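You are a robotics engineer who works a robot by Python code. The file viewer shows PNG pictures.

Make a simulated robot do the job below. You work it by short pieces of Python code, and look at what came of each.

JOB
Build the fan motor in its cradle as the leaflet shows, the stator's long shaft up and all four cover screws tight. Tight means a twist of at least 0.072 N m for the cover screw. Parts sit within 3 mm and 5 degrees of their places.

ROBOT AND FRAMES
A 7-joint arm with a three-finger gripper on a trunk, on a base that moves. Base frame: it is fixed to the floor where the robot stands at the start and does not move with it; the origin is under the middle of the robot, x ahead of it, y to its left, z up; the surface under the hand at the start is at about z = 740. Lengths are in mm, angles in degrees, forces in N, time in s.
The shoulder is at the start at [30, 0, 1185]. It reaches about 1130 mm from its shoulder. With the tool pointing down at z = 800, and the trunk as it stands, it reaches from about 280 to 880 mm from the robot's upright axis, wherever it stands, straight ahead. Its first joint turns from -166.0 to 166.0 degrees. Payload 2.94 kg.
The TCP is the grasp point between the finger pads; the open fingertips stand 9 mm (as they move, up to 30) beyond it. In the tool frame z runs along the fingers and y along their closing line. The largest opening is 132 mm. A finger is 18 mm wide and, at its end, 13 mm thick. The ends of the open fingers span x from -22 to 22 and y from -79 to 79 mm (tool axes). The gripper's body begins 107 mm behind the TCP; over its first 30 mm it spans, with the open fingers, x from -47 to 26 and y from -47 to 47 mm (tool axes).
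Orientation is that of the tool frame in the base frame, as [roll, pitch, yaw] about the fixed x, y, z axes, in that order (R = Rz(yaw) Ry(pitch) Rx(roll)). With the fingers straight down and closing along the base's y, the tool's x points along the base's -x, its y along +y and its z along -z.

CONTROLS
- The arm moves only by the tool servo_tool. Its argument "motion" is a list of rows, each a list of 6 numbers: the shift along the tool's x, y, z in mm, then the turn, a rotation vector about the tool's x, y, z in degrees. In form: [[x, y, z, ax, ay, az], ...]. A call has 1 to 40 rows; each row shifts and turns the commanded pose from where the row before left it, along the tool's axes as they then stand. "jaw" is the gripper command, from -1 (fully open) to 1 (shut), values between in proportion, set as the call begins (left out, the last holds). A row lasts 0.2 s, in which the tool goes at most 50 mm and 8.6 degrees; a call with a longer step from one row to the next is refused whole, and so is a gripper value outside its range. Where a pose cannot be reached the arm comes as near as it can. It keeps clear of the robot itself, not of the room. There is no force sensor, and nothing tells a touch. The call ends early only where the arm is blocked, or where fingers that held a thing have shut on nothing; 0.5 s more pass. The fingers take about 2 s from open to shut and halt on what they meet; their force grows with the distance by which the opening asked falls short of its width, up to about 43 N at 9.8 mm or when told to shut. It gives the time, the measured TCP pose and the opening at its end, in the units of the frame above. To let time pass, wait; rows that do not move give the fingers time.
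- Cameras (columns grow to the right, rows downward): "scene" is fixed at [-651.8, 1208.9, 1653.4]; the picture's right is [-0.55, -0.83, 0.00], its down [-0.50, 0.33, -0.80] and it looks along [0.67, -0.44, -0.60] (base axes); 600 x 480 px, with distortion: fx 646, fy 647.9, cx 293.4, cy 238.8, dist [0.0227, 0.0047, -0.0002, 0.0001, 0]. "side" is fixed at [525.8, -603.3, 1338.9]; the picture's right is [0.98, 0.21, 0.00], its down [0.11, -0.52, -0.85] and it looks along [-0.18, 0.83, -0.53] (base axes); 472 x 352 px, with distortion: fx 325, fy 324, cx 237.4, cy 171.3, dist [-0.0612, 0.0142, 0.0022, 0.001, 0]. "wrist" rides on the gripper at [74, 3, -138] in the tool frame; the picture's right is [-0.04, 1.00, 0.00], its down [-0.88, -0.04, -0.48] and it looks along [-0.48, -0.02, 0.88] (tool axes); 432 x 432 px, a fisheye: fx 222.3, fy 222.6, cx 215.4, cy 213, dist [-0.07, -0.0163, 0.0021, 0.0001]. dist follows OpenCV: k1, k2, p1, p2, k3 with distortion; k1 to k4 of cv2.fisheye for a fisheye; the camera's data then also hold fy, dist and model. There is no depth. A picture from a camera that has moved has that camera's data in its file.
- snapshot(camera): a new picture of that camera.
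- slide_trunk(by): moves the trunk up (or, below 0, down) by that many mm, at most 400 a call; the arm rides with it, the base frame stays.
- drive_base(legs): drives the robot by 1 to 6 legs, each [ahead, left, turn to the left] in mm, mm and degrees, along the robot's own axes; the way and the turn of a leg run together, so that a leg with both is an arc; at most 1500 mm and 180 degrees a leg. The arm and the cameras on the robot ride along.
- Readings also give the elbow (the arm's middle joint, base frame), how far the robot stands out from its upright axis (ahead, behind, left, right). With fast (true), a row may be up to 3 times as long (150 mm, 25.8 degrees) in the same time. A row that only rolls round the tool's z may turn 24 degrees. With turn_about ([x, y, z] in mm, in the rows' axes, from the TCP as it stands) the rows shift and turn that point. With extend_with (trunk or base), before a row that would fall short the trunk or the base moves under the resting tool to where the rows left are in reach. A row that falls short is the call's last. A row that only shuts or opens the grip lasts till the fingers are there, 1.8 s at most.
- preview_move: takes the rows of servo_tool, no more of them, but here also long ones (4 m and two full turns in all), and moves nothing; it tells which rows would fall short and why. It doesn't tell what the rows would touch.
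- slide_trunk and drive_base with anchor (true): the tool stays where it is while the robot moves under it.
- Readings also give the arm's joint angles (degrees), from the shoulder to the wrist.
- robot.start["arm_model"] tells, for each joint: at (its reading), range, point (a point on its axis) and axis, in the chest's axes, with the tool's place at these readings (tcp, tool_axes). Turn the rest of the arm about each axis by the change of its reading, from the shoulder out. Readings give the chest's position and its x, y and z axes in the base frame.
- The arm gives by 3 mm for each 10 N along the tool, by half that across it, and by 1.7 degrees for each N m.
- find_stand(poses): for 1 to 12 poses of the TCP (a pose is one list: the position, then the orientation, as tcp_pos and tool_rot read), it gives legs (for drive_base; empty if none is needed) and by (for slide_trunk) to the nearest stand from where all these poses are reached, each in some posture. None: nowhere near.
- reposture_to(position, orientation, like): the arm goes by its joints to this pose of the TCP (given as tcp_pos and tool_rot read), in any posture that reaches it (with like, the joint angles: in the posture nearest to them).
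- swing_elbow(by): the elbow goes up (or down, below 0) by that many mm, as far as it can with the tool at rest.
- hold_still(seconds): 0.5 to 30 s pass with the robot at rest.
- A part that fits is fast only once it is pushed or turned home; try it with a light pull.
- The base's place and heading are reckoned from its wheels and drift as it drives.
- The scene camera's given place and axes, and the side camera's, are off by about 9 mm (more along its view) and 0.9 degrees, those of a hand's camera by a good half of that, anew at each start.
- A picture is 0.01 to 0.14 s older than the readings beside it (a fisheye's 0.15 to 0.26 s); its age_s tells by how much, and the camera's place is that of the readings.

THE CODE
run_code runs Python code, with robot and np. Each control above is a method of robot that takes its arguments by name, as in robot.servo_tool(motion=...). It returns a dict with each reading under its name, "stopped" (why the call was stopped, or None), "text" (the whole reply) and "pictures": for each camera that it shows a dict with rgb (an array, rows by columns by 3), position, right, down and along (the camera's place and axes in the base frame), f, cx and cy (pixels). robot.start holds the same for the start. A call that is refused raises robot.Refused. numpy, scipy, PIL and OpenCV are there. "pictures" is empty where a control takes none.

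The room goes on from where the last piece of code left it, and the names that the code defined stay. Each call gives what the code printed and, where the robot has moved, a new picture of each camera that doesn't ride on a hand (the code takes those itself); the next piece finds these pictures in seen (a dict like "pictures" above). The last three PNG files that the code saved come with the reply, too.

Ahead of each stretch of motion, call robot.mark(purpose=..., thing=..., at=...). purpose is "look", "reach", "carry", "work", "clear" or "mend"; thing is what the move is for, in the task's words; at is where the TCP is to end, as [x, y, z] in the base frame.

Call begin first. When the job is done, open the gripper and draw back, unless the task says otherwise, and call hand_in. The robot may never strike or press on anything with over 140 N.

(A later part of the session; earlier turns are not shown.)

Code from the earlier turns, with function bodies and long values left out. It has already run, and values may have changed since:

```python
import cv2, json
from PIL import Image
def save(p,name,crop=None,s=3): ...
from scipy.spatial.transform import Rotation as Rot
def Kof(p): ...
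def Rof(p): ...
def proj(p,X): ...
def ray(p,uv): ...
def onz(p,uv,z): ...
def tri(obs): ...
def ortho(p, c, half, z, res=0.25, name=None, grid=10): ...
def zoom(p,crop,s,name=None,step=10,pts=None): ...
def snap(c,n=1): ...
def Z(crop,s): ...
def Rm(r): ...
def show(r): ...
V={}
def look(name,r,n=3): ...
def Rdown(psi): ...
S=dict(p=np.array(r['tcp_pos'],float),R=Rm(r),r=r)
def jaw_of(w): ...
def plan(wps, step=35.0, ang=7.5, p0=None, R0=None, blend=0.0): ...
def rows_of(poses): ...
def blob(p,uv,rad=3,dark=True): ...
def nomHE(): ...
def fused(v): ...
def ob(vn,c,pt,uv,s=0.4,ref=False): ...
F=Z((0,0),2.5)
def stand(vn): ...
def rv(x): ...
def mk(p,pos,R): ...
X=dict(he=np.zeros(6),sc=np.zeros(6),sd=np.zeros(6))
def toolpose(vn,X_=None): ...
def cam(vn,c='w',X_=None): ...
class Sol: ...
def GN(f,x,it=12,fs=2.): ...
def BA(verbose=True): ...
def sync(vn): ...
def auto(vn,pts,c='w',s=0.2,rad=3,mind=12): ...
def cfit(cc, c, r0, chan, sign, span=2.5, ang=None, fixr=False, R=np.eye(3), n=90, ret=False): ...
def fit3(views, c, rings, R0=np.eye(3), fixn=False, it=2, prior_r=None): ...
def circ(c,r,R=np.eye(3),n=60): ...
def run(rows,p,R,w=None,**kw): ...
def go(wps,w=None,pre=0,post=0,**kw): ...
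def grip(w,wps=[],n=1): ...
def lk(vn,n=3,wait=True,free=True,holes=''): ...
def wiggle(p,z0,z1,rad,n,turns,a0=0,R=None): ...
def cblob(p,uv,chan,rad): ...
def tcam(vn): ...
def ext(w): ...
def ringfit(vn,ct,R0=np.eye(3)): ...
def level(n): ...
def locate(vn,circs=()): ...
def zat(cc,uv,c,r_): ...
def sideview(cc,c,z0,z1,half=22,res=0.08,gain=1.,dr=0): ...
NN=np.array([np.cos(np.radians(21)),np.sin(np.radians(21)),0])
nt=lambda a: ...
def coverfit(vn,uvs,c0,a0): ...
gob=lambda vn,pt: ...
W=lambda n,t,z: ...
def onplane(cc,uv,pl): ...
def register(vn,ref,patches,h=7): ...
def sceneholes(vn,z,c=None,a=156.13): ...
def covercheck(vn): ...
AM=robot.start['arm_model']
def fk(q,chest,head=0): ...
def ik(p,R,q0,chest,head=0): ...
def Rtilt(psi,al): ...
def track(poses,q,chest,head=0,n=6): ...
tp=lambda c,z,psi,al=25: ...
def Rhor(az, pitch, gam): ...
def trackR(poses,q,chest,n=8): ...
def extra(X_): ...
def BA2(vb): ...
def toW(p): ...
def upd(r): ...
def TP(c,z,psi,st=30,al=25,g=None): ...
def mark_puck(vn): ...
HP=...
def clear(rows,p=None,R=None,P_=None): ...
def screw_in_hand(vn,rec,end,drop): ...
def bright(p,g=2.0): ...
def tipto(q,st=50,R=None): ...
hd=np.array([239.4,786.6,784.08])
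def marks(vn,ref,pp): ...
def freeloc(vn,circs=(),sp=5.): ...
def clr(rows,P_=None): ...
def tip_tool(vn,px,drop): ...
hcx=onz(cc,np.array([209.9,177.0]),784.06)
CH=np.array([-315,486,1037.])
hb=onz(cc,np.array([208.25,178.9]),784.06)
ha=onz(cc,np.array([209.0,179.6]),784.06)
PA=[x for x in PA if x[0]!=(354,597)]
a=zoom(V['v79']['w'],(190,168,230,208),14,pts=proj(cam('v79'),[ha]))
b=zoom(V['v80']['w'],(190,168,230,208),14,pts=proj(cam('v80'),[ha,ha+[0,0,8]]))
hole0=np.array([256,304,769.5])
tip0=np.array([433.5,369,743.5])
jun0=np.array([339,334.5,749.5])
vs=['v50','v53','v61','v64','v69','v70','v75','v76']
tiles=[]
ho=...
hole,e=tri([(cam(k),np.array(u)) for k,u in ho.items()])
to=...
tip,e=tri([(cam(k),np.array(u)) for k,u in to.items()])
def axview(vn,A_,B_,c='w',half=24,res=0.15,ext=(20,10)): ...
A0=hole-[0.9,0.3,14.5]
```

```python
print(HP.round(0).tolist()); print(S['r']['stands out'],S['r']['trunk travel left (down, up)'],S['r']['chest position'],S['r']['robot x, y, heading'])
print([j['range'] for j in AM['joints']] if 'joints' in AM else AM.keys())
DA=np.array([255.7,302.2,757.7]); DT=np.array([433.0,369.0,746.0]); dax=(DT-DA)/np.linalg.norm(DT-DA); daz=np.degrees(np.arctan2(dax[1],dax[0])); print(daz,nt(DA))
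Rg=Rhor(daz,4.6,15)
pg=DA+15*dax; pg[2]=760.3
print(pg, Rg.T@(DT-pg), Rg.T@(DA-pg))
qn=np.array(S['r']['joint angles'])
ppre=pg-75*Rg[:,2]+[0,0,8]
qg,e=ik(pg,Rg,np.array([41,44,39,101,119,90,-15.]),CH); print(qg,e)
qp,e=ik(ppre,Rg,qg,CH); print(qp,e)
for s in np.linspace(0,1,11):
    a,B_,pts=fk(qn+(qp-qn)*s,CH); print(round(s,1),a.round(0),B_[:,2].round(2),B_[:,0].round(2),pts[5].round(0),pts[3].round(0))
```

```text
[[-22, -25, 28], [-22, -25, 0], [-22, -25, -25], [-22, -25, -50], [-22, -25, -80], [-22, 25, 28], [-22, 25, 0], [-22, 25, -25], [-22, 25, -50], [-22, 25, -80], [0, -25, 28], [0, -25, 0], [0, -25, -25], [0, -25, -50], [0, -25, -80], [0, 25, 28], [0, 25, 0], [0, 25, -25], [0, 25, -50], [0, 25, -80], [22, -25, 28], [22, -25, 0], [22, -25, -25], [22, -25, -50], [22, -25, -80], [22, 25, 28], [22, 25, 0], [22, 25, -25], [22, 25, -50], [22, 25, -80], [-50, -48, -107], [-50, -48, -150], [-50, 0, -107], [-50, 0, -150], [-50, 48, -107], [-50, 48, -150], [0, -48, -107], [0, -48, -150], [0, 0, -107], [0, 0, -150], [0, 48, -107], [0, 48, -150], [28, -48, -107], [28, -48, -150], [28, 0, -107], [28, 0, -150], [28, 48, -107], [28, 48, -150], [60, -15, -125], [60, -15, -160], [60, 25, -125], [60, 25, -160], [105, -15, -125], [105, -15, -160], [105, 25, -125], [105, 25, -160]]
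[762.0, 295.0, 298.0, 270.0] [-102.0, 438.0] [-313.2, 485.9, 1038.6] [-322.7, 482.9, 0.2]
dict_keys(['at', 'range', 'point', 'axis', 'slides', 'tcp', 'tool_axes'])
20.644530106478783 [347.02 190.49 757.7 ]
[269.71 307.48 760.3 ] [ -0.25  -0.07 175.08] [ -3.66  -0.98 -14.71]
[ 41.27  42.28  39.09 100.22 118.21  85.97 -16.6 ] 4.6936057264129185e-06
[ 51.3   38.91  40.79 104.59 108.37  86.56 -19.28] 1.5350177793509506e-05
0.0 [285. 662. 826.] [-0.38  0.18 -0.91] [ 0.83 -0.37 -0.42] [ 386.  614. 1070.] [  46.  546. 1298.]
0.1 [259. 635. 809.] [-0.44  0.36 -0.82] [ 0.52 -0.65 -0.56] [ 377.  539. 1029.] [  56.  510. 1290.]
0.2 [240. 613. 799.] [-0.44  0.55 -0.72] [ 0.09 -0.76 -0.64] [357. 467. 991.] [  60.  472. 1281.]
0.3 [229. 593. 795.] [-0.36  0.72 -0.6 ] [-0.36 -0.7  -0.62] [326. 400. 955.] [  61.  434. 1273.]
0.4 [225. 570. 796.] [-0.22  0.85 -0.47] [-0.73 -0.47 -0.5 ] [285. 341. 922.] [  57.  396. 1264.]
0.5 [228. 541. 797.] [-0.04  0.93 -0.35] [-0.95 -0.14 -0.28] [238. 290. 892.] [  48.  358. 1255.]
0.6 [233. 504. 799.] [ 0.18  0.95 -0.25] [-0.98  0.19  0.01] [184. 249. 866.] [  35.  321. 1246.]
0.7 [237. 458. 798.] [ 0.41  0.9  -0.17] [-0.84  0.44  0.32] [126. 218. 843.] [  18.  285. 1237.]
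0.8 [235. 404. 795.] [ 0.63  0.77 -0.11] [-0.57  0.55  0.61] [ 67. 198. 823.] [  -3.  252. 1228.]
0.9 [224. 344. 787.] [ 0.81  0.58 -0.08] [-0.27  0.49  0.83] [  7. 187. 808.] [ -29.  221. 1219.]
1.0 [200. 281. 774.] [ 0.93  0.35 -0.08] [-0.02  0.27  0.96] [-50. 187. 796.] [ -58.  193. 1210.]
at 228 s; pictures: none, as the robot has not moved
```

```python
from scipy.interpolate import PchipInterpolator, CubicSpline
def jpath(qa,qb,pa,Ra_,pb,Rb_,knots,n):
    # orientation by joint interpolation, position by a spline through knots {s:pos}
    ss=[0]+sorted(knots)+[1]; sp=PchipInterpolator(ss,np.array([pa]+[knots[k] for k in sorted(knots)]+[pb],float))
    Ea=Rot.from_matrix(fk(qa,CH)[1].T@Ra_).as_rotvec(); Eb=Rot.from_matrix(fk(qb,CH)[1].T@Rb_).as_rotvec()
    return [(sp(s),fk(qa+(qb-qa)*s,CH)[1]@Rot.from_rotvec(Ea*(1-s)+Eb*s).as_matrix()) for s in np.linspace(0,1,n+1)]
p0=S['p'].copy(); R0=S['R'].copy()
ppre=pg-72*Rg[:,2]+[0,0,6]
poses=[(p0,R0)]+jpath(qn,qp,p0+[0,0,16],R0,ppre,Rg,{0.1:(286,635,872),0.3:(270,570,888),0.6:(243,460,875),0.85:(208,330,826)},30)
rows=rows_of(poses); print(len(rows),np.max([np.linalg.norm(r_[3:]) for r_ in rows]),np.max([np.linalg.norm(r_[:3]) for r_ in rows]),clr(rows))
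q=qn
for i,(a,B_) in enumerate(poses):
    q,e=ik(a,B_,q,CH); Q=a+HP@B_.T; over=Q[:,:2]@NN[:2]>300
    if i%3==0 or i>27: print(i,a.round(0),q.round(0),'lowest over table',Q[over,2].min().round() if over.any() else None)
print(robot.preview_move(motion=rows)['text'][:500]); print(AM['range'])
```

```text
31 8.779578896190637 21.105100624626147 (np.float64(61.89975237960684), np.float64(29.569143111564667))
0 [292. 664. 819.] [ -11.   36.   26.   67.   15.   73. -152.] lowest over table 785.0
3 [288. 645. 864.] [  -7.   34.   26.   66.   20.   80. -141.] lowest over table 827.0
6 [281. 614. 880.] [  -0.   34.   26.   68.   29.   84. -125.] lowest over table 840.0
9 [273. 581. 887.] [   7.   33.   28.   71.   38.   86. -110.] lowest over table 845.0
12 [264. 547. 887.] [ 14.  32.  30.  76.  47.  86. -95.] lowest over table 844.0
15 [256. 512. 883.] [ 21.  31.  32.  81.  55.  86. -81.] lowest over table 843.0
18 [247. 474. 877.] [ 28.  30.  34.  87.  64.  85. -69.] lowest over table 844.0
21 [234. 427. 867.] [ 35.  30.  36.  92.  72.  85. -56.] lowest over table 831.0
24 [217. 370. 847.] [ 43.  32.  38.  96.  80.  85. -44.] lowest over table 811.0
27 [207. 324. 821.] [ 49.  34.  39. 100.  90.  85. -33.] lowest over table 786.0
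28 [205. 312. 811.] [ 50.  35.  39. 101.  94.  85. -29.] lowest over table 777.0
29 [204. 301. 799.] [ 51.  36.  40. 102.  99.  85. -26.] lowest over table 766.0
30 [203. 291. 786.] [ 51.  38.  40. 103. 103.  86. -23.] lowest over table 754.0
31 [203. 282. 772.] [ 51.  39.  41. 104. 109.  87. -19.] lowest over table 742.0
every row is in reach
[[-164.0, 164.0], [-84.0, 118.0], [-26.0, 95.0], [2.0, 147.0], [-164.0, 164.0], [-115.0, 115.0], [-172.0, 172.0]]
at 228 s; pictures: scene, side
```

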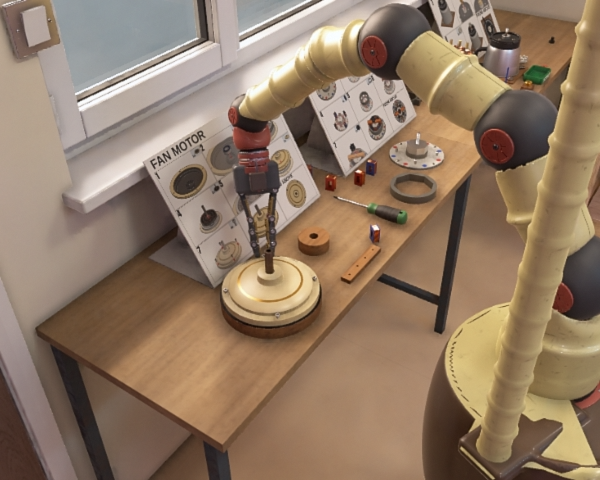

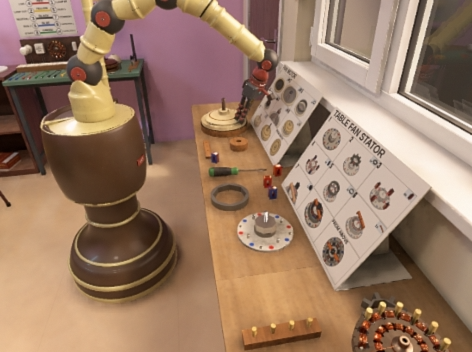

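```python
poses=[(p0,R0)]+jpath(qn,qp,p0+[0,0,16],R0,ppre,Rg,{0.1:(286,635,872),0.3:(270,570,888),0.6:(243,460,875),0.85:(208,330,826)},32)
rows=rows_of(poses)
robot.mark(purpose='reach',thing='screwdriver',at=[float(x) for x in pg])
run(rows,ppre,Rg,w=42)
lk('v81',free=False)
save(V['v81']['w'],'a.png',s=2.5)
zoom(V['v81']['sd'],(150,130,290,220),8,'b.png')
Image.fromarray(axview('v81',DA,DT)).save('c.png')
```

```text
t 234.8 pos [196.0, 285.0, 773.1] rot [106.9, -74.1, 94.2] w 42.7 q [51.7, 40.2, 38.8, 106.6, 108.3, 87.3, -20.7] stopped None
 rows 33 err [-2.12 -1.    1.03] rot err [-0.22 -0.12 -0.14]
t 235.3 pos [196.1, 285.2, 772.6] rot [106.9, -74.1, 94.3] w 42.7 q [51.7, 40.3, 38.8, 106.6, 108.5, 87.4, -20.9] stopped None
v81 pose [200.34 280.25 772.36] [106.75 -74.11  94.27] minus cmd [-2.21 -1.93  0.29]
v81 down in picture = [ 0.36 -0.92  0.14]
at 235 s; pictures: scene, side, a.png, b.png, c.png
```

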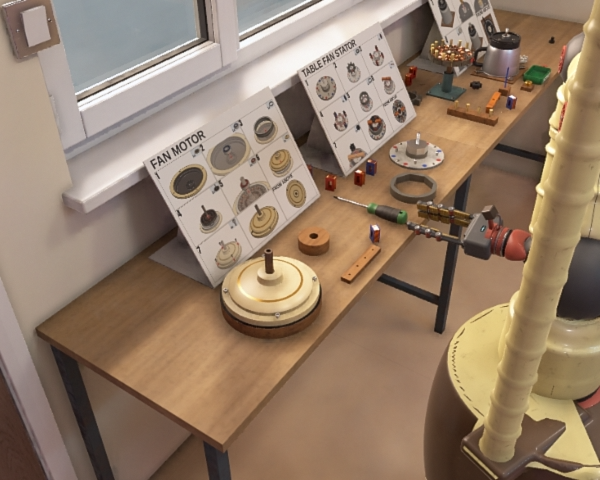

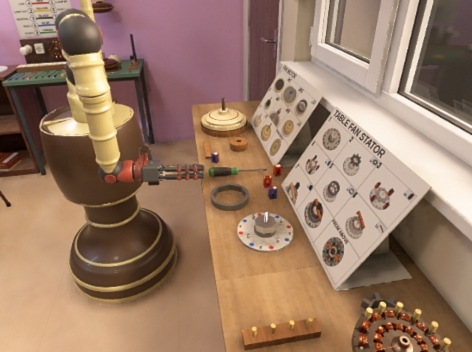

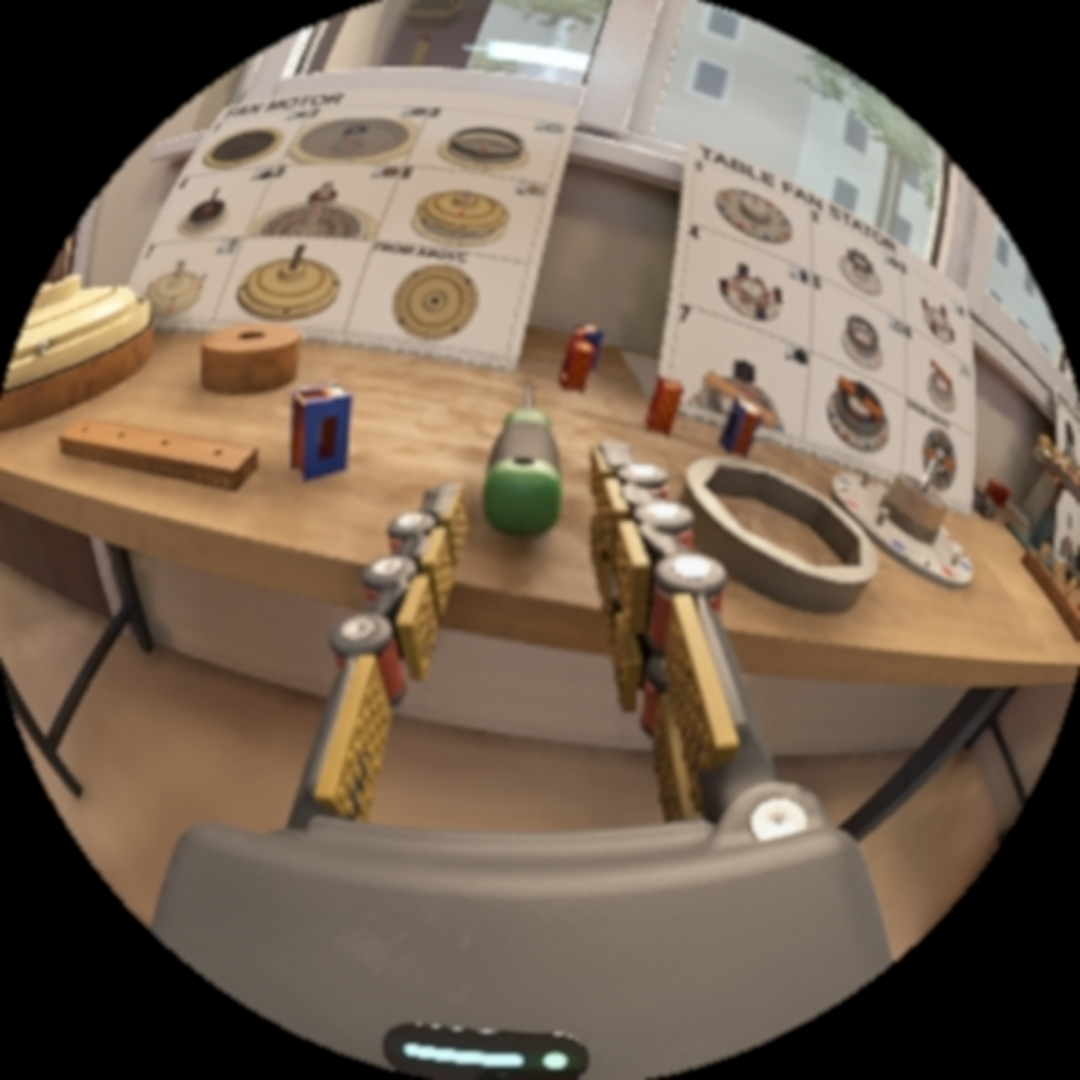

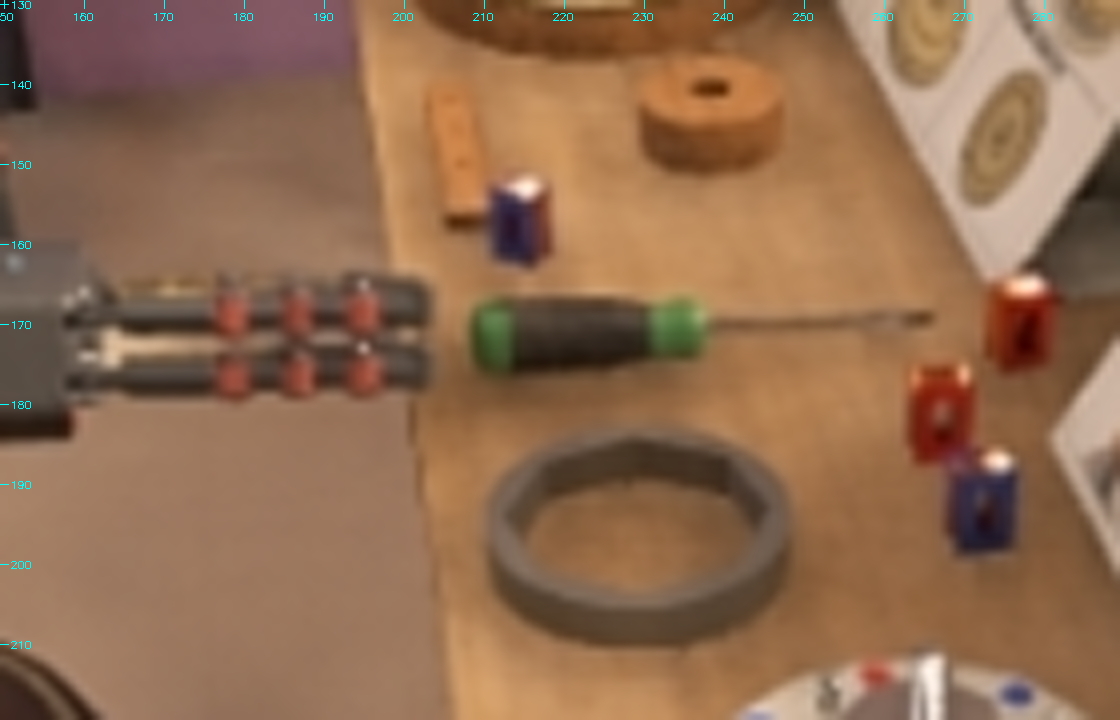

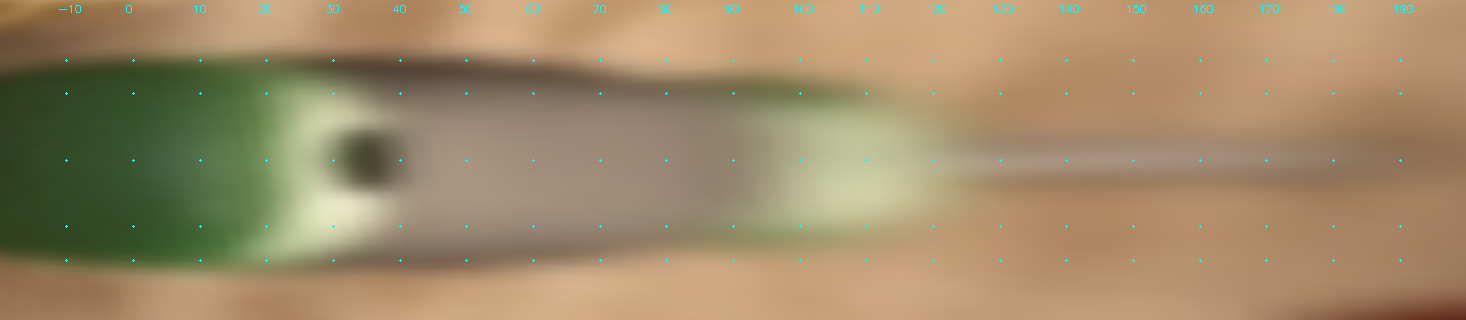

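```python
cc=cam('v81')
for nm,P_,g in [('hang',hole,F(524,461)),('puck',X['p_puck'],F(252,335)),('s4',[204.9,430.5,751],F(218,451)),('s3',[192.9,462.4,751],F(165,442))]:
    print(nm,proj(cc,[P_])[0],blob(cc,np.array(g),3))
p,R=toolpose('v81'); off=p-S['p']; off=np.array([-2.1,-1.3,0.6])
Eo=rv([0.2,0.12,0.14])
Rc_=Eo@Rg
go([(pg-off-25*Rg[:,2]+[0,0,3],Rc_,25),(pg-off+[0,0,1.5],Rc_,13)])
lk('v82',free=False)
save(V['v82']['w'],'a.png',s=2.5)
zoom(V['v82']['sc'],(340,180,460,250),10,'b.png')
Image.fromarray(axview('v82',DA,DT,ext=(40,10))).save('c.png')
p,R=toolpose('v82'); print(p-pg,R.T@(DA-p),R.T@(DT-p))
cc=cam('v82'); print(proj(cc,[hole])[0],blob(cc,proj(cc,[hole])[0],5))
```

```text
hang [208.05 183.19] [207.84 183.86]
puck [ 99.92 133.79] [100.5 133.7]
s4 [ 86.55 180.05] [ 86.67 180.67]
s3 [ 65.38 176.16] [ 65.45 176.67]
t 237.2 pos [266.1, 313.1, 762.5] rot [107.7, -74.4, 93.6] w 42.7 q [41.4, 42.6, 37.5, 102.5, 118.4, 86.7, -17.4] stopped None
 rows 4 err [-1.25  0.43  1.3 ] rot err [-0.13  0.   -0.11]
t 237.7 pos [266.0, 312.8, 762.5] rot [107.7, -74.4, 93.7] w 42.7 q [41.4, 42.6, 37.5, 102.5, 118.4, 86.7, -17.4] stopped None
v82 pose [270.6  308.23 762.47] [107.7  -74.38  93.53] minus cmd [-1.21 -0.55  1.27]
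v82 down in picture = [ 0.36 -0.92  0.15]
[0.89 0.75 2.17] [ -5.97  -1.18 -15.62] [ -2.22  -0.29 174.16]
[208.06 218.49] [208.06 218.49]
at 238 s; pictures: scene, side, a.png, b.png, c.png
```

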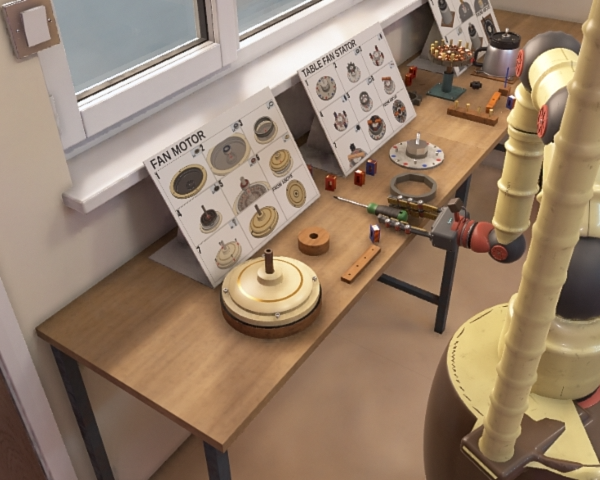

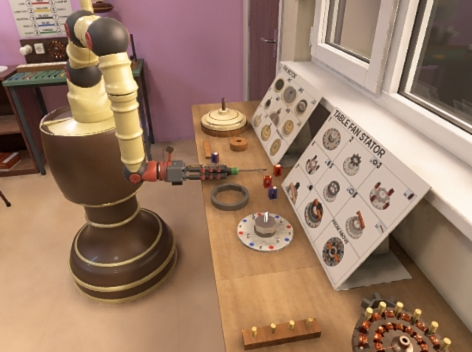

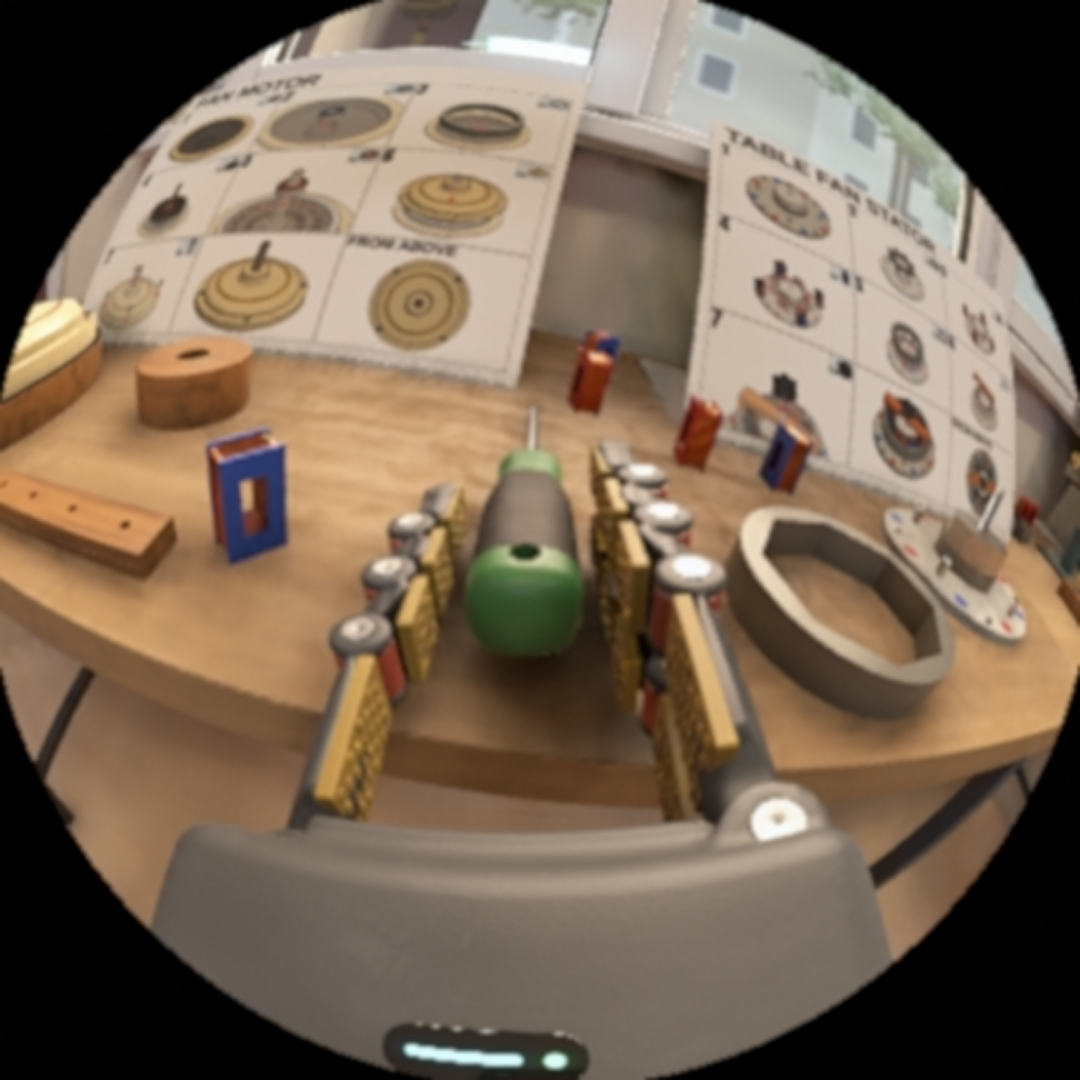

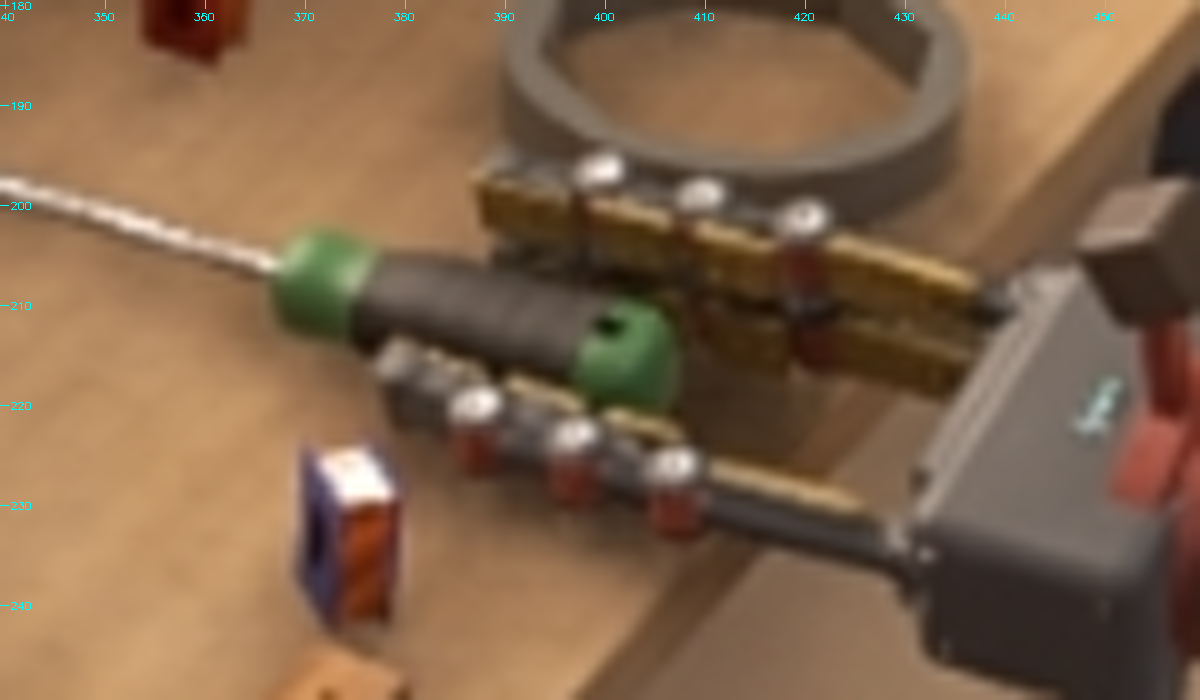

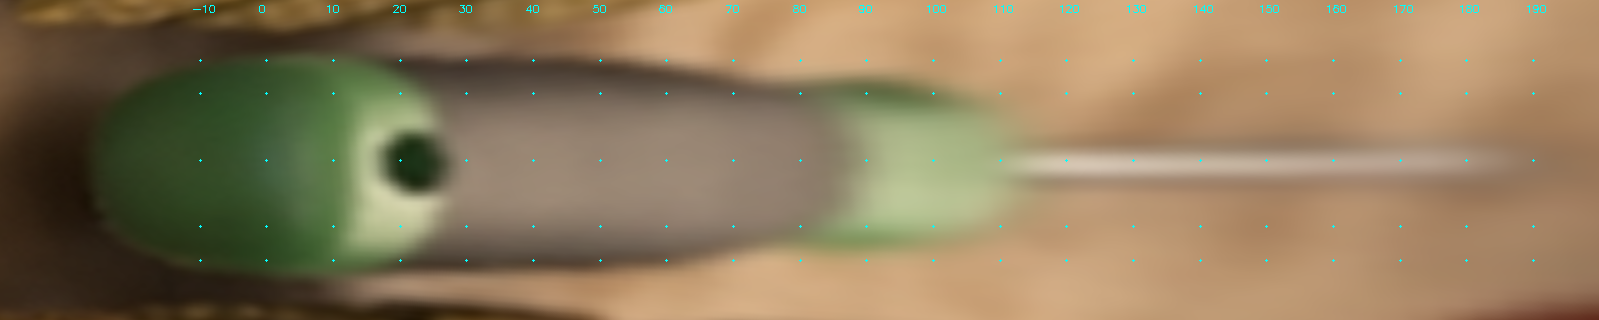

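```python
go([(S['p']+[0,0,-2.7]-0.2*Rg[:,1],None)])
grip(0)
lk('v83',free=False)
save(V['v83']['w'],'a.png',s=2.5)
Image.fromarray(axview('v83',DA,DT,ext=(40,10))).save('c.png')
p,R=toolpose('v83'); print(p-pg,R.T@(DA-p),R.T@(DT-p))
PICK=(S['p'].copy(),S['R'].copy()); qpick=np.array(S['r']['joint angles'])
tc=tcam('v83')
ax_=[[0,0,z] for z in (120,150,175)]
a=zoom(V['v82']['w'],(192,150,232,200),14,pts=proj(tc,ax_)); b=zoom(V['v83']['w'],(192,150,232,200),14,pts=proj(tc,ax_))
Image.fromarray(np.hstack([a,b])).save('b.png')
```

```text
t 238.2 pos [266.1, 312.9, 759.3] rot [107.7, -74.5, 93.7] w 42.7 q [41.4, 43.0, 37.6, 102.2, 118.3, 86.8, -17.4] stopped None
 rows 1 err [-1.18  0.05  0.85] rot err [-0.03  0.01 -0.01]
t 239.6 pos [265.9, 313.7, 759.5] rot [107.6, -74.6, 93.7] w 31.5 q [41.4, 43.0, 37.6, 102.2, 118.3, 86.9, -17.3] stopped None
 rows 1 err [-1.38  0.85  1.05] rot err [ 0.07 -0.01 -0.1 ]
t 240.1 pos [265.9, 313.7, 759.5] rot [107.5, -74.7, 93.8] w 31.5 q [41.4, 43.0, 37.6, 102.1, 118.3, 86.9, -17.3] stopped None
v83 pose [270.09 309.23 759.28] [107.59 -74.66  93.6 ] minus cmd [-1.65  0.28  0.83]
v83 down in picture = [ 0.36 -0.92  0.17]
[ 0.38  1.76 -1.02] [ -3.14   0.75 -15.77] [  0.27   1.48 174.03]
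at 240 s; pictures: scene, side, a.png, c.png, b.png
```

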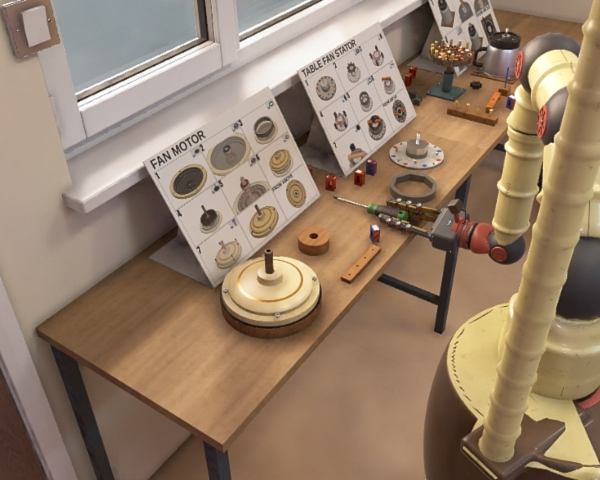

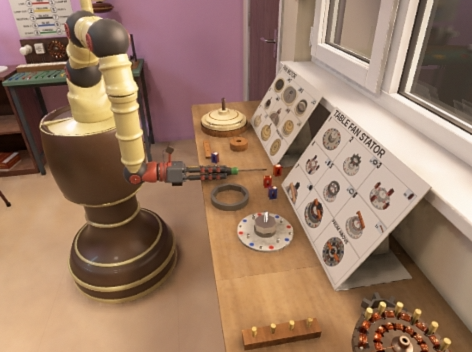

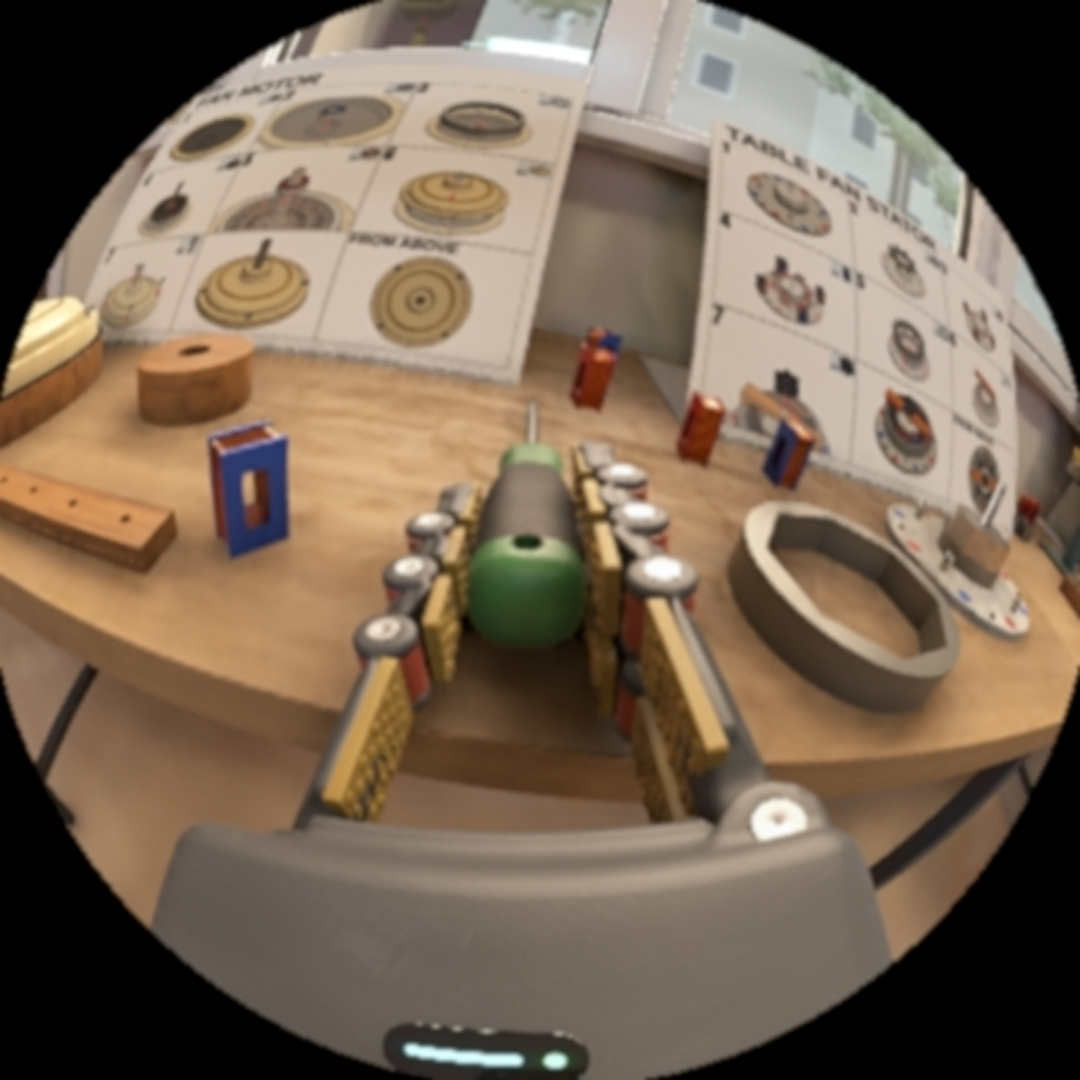

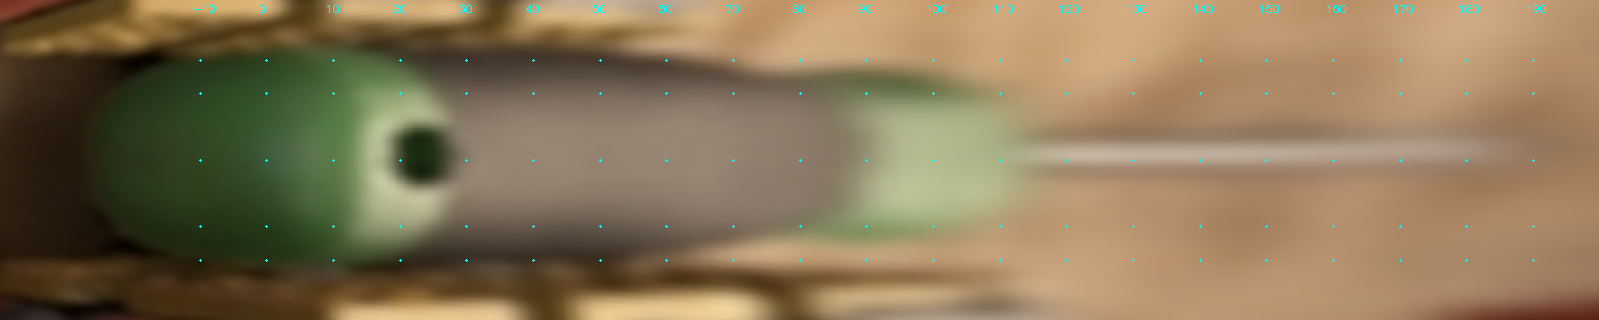

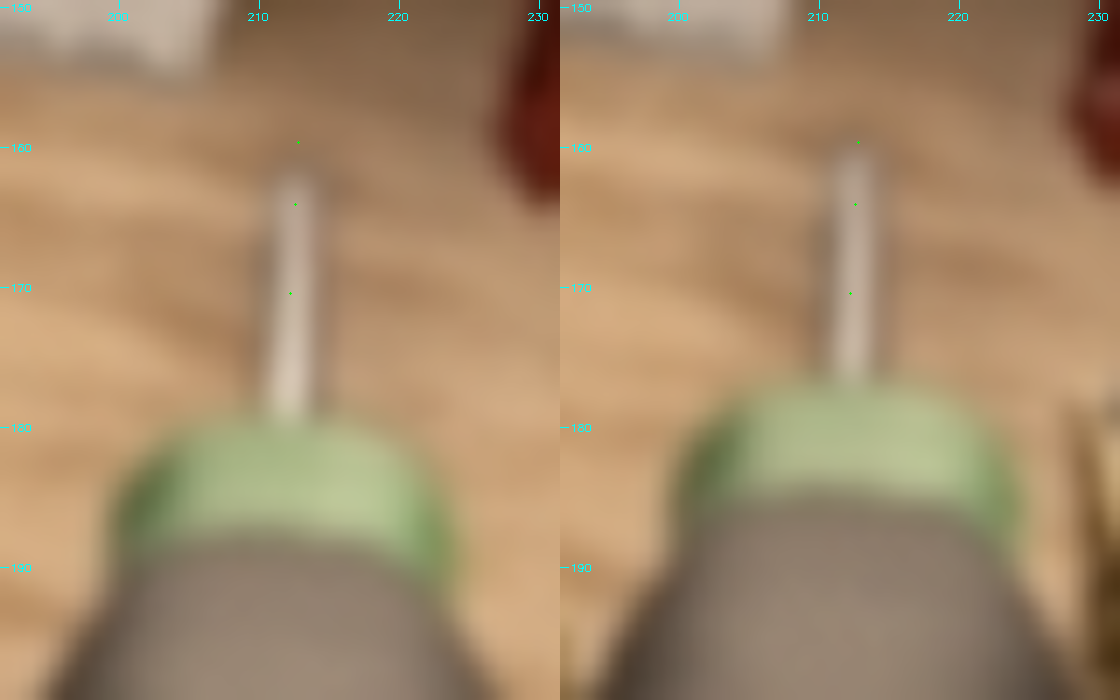

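```python
HS={'a':ha.copy(),'b':hb.copy(),'c':hcx.copy(),'d':hd.copy()}
for k in HS: HS[k][:2]=0.5*(HS[k][:2]+X['p_k_'+k][:2])
td=np.array([0,0,174.])
QS={}
for k in 'bdca':
    P_=HS[k]+[0,0,8+174]
    q,e=ik(P_,Rdown(180),np.array([-15,0,35,90,0,65,15.]),CH); QS[k]=q; print(k,HS[k],q.round(1),e)
psi0=180+QS['b'][6]+168; print(psi0)
Rs=Rdown(psi0); ps=HS['b']+[0,0,8+174+25]
qs,e=ik(ps,Rs,np.r_[QS['b'][:6],-168],CH); print(qs)
p0=S['p'].copy(); R0=S['R'].copy()
for s in np.linspace(0,1,11):
    a,B_,pts=fk(qpick+(qs-qpick)*s,CH); print(round(s,1),a.round(0),(a+B_@td).round(0),B_[:,2].round(2))
```

```text
b [164.6  621.2  784.06] [-17.3  -8.5  37.4  96.   -0.2  55.3  17.4] 2.0749102114166743e-05
d [239.16 786.55 784.08] [-30.2  12.1  29.9  76.8  -0.2  61.3  30.2] 3.153641268249774e-05
c [118.62 740.83 784.06] [-32.7  -7.1  37.   94.9  -0.2  55.5  32.7] 3.835508559999461e-05
a [284.21 666.34 784.06] [-18.   10.9  30.4  78.   -0.2  60.8  18.1] 1.817015565191287e-05
365.41393464405826
[ -17.31   -9.86   36.89   94.59   -0.22   58.55 -167.99]
0.0 [265. 310. 763.] [428. 371. 750.] [ 0.93  0.35 -0.07]
0.1 [274. 396. 800.] [411. 502. 785.] [ 0.79  0.61 -0.08]
0.2 [262. 473. 829.] [362. 614. 806.] [ 0.58  0.81 -0.13]
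0.3 [235. 537. 850.] [293. 696. 811.] [ 0.33  0.92 -0.22]
0.4 [201. 582. 864.] [217. 744. 804.] [ 0.09  0.93 -0.35]
0.5 [169. 609. 875.] [148. 759. 790.] [-0.12  0.86 -0.49]
0.6 [144. 621. 885.] [ 98. 747. 774.] [-0.26  0.72 -0.64]
0.7 [131. 622. 898.] [ 75. 716. 762.] [-0.32  0.54 -0.78]
0.8 [131. 619. 918.] [ 81. 677. 762.] [-0.29  0.34 -0.9 ]
0.9 [144. 617. 948.] [113. 643. 779.] [-0.18  0.15 -0.97]
1.0 [165. 621. 991.] [165. 621. 817.] [-0.  0. -1.]
at 240 s; pictures: none, as the robot has not moved
```

```python
def jpath_tip(qa,qb,pa,Ra_,pb,Rb_,knots,n):
    ps_=jpath(qa,qb,pa+Ra_@td,Ra_,pb+Rb_@td,Rb_,knots,n); return [(a-B_@td,B_) for a,B_ in ps_]
psi0=363.5; Rs=Rdown(psi0); ps=HS['b']+[0,0,8+174+14]; qs,e=ik(ps,Rs,qs,CH)
poses=[(p0,R0),(p0+[0,0,10],R0)]+jpath_tip(qpick,qs,p0+[0,0,30],R0,ps,Rs,{0.1:(398,445,820),0.3:(305,545,842),0.5:(210,582,848),0.7:(165,600,842),0.9:(163,618,822)},28)
rows=rows_of(poses); ma=np.max([np.linalg.norm(r_[3:]) for r_ in rows]); print(len(rows),ma,np.max([np.linalg.norm(r_[:3]) for r_ in rows]))
HD=np.vstack([HP,[[0,0,z] for z in range(40,180,15)]+[[0,0,174]]]); m,l=clr(rows,HD); print(m,l)
q=qpick
for i,(a,B_) in enumerate(poses):
    q,e=ik(a,B_,q,CH)
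    if i%3==0 or i>27: print(i,a.round(0),(a+B_@td).round(0),q.round(0))
t_=robot.preview_move(motion=rows)['text']; print(t_[:400])
if ma<8.6 and m>20 and l>20 and 'every row' in t_:
    robot.mark(purpose='carry',thing='screwdriver',at=[float(x) for x in HS['b']+[0,0,180]])
    run(rows,ps,Rs)
    lk('v84',free=False)
    save(V['v84']['w'],'a.png',s=2.5)
    zoom(V['v84']['w'],(192,140,232,180),20,'b.png',step=5,pts=np.vstack([proj(tcam('v84'),[td]),proj(cam('v84'),[HS['b']+[0,0,8]])]))
    p,R=toolpose('v84'); c2=cam('v84','sc'); u2=proj(c2,[HS['b']+[0,0,8],p+R@td]); x0,y0=u2[0].astype(int)
    zoom(V['v84']['sc'],(x0-20,y0-28,x0+20,y0+12),20,'c.png',step=5,pts=u2)
```

```text
30 10.964594128534124 23.89563094069027
81.35163422083625 28.575991676944877
0 [272. 309. 758.] [434. 371. 744.] [ 41.  43.  39. 100. 118.  86. -16.]
3 [267. 321. 809.] [422. 399. 795.] [ 42.  35.  40. 102. 111.  84. -19.]
6 [258. 349. 847.] [380. 471. 827.] [ 42.  32.  38.  97.  91.  83. -30.]
9 [249. 376. 871.] [329. 528. 839.] [ 39.  30.  36.  91.  75.  84. -44.]
12 [242. 396. 897.] [276. 559. 845.] [ 35.  29.  33.  85.  61.  87. -60.]
15 [231. 422. 925.] [223. 577. 848.] [ 29.  25.  32.  82.  49.  89. -78.]
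18 [227. 456. 952.] [188. 589. 847.] [ 22.  21.  31.  79.  39.  88. -97.]
21 [220. 498. 974.] [166. 598. 843.] [  13.   15.   31.   80.   29.   85. -116.]
24 [216. 546. 989.] [164. 609. 835.] [   3.    9.   32.   81.   20.   79. -134.]
27 [196. 590. 992.] [163. 618. 823.] [  -7.    0.   34.   86.   11.   70. -152.]
28 [186. 602. 990.] [163. 619. 818.] [ -11.   -3.   35.   89.    7.   66. -157.]
29 [176. 612. 986.] [164. 620. 812.] [ -14.   -6.   36.   92.    4.   62. -162.]
30 [165. 621. 980.] [165. 621. 806.] [ -17.   -9.   37.   95.   -0.   57. -166.]
every row is in reach
at 240 s; pictures: scene, side
```

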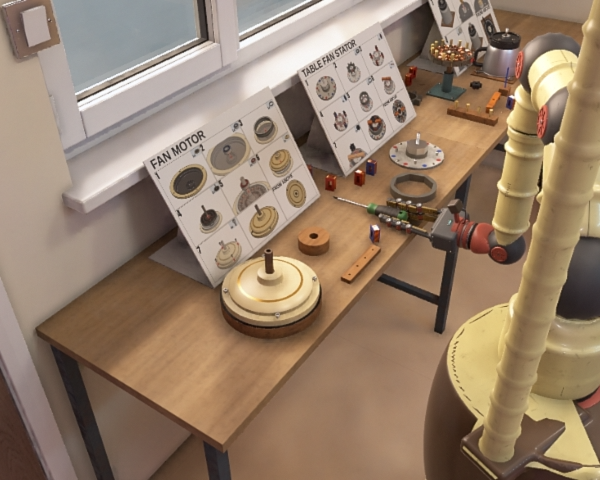

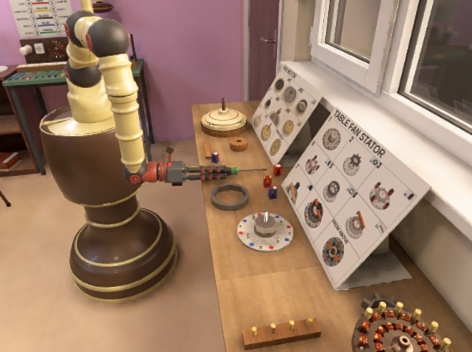

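```python
def resample(dense,ang=8.3,step=32):
    c=np.r_[0,np.cumsum([max(np.degrees(Rot.from_matrix(a[1].T@b[1]).magnitude())/ang,np.linalg.norm(a[0]-b[0])/step) for a,b in zip(dense[:-1],dense[1:])])]
    n=int(np.ceil(c[-1])); return [dense[int(np.argmin(abs(c-x)))] for x in np.linspace(0,c[-1],n+1)]
poses=[(p0,R0),(p0+[0,0,10],R0)]+resample(jpath_tip(qpick,qs,p0+[0,0,30]-6*R0[:,2],R0,ps,Rs,{0.1:(392,445,820),0.3:(305,545,842),0.5:(210,582,848),0.7:(165,600,842),0.9:(163,618,822)},1200))
rows=rows_of(poses); ma=np.max([np.linalg.norm(r_[3:]) for r_ in rows]); m,l=clr(rows,HD); print(len(rows),ma,m,l)
t_=robot.preview_move(motion=rows)['text']; print(t_[:400])
if ma<8.6 and m>20 and l>20 and 'every row' in t_:
    robot.mark(purpose='carry',thing='screwdriver',at=[float(x) for x in HS['b']+[0,0,180]])
    run(rows,ps,Rs)
    lk('v84',free=False)
    save(V['v84']['w'],'a.png',s=2.5)
    zoom(V['v84']['w'],(192,140,232,180),20,'b.png',step=5,pts=np.vstack([proj(tcam('v84'),[td]),proj(cam('v84'),[HS['b']+[0,0,8]])]))
    p,R=toolpose('v84'); c2=cam('v84','sc'); u2=proj(c2,[HS['b']+[0,0,8],p+R@td]); x0,y0=u2[0].astype(int)
    zoom(V['v84']['sc'],(x0-20,y0-28,x0+20,y0+12),20,'c.png',step=5,pts=u2)
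```

```text
38 8.454740659702598 81.35150871851593 28.575991676944877
every row is in reach
t 249.1 pos [157.2, 626.3, 978.9] rot [-179.9, -0.1, 3.4] w 31.5 q [-17.2, -6.7, 30.1, 101.1, 0.2, 55.1, -166.0] stopped None
 rows 38 err [-2.66  1.31 -1.16] rot err [ 0.11 -0.09 -0.1 ]
t 249.6 pos [157.3, 626.3, 978.9] rot [-179.9, -0.1, 3.4] w 31.5 q [-17.2, -6.7, 30.1, 101.1, 0.1, 55.1, -166.0] stopped None
v84 pose [162.32 622.58 979.59] [-179.97   -0.1     3.33] minus cmd [-2.28  1.38 -0.47]
at 250 s; pictures: scene, side, a.png, b.png, c.png
```

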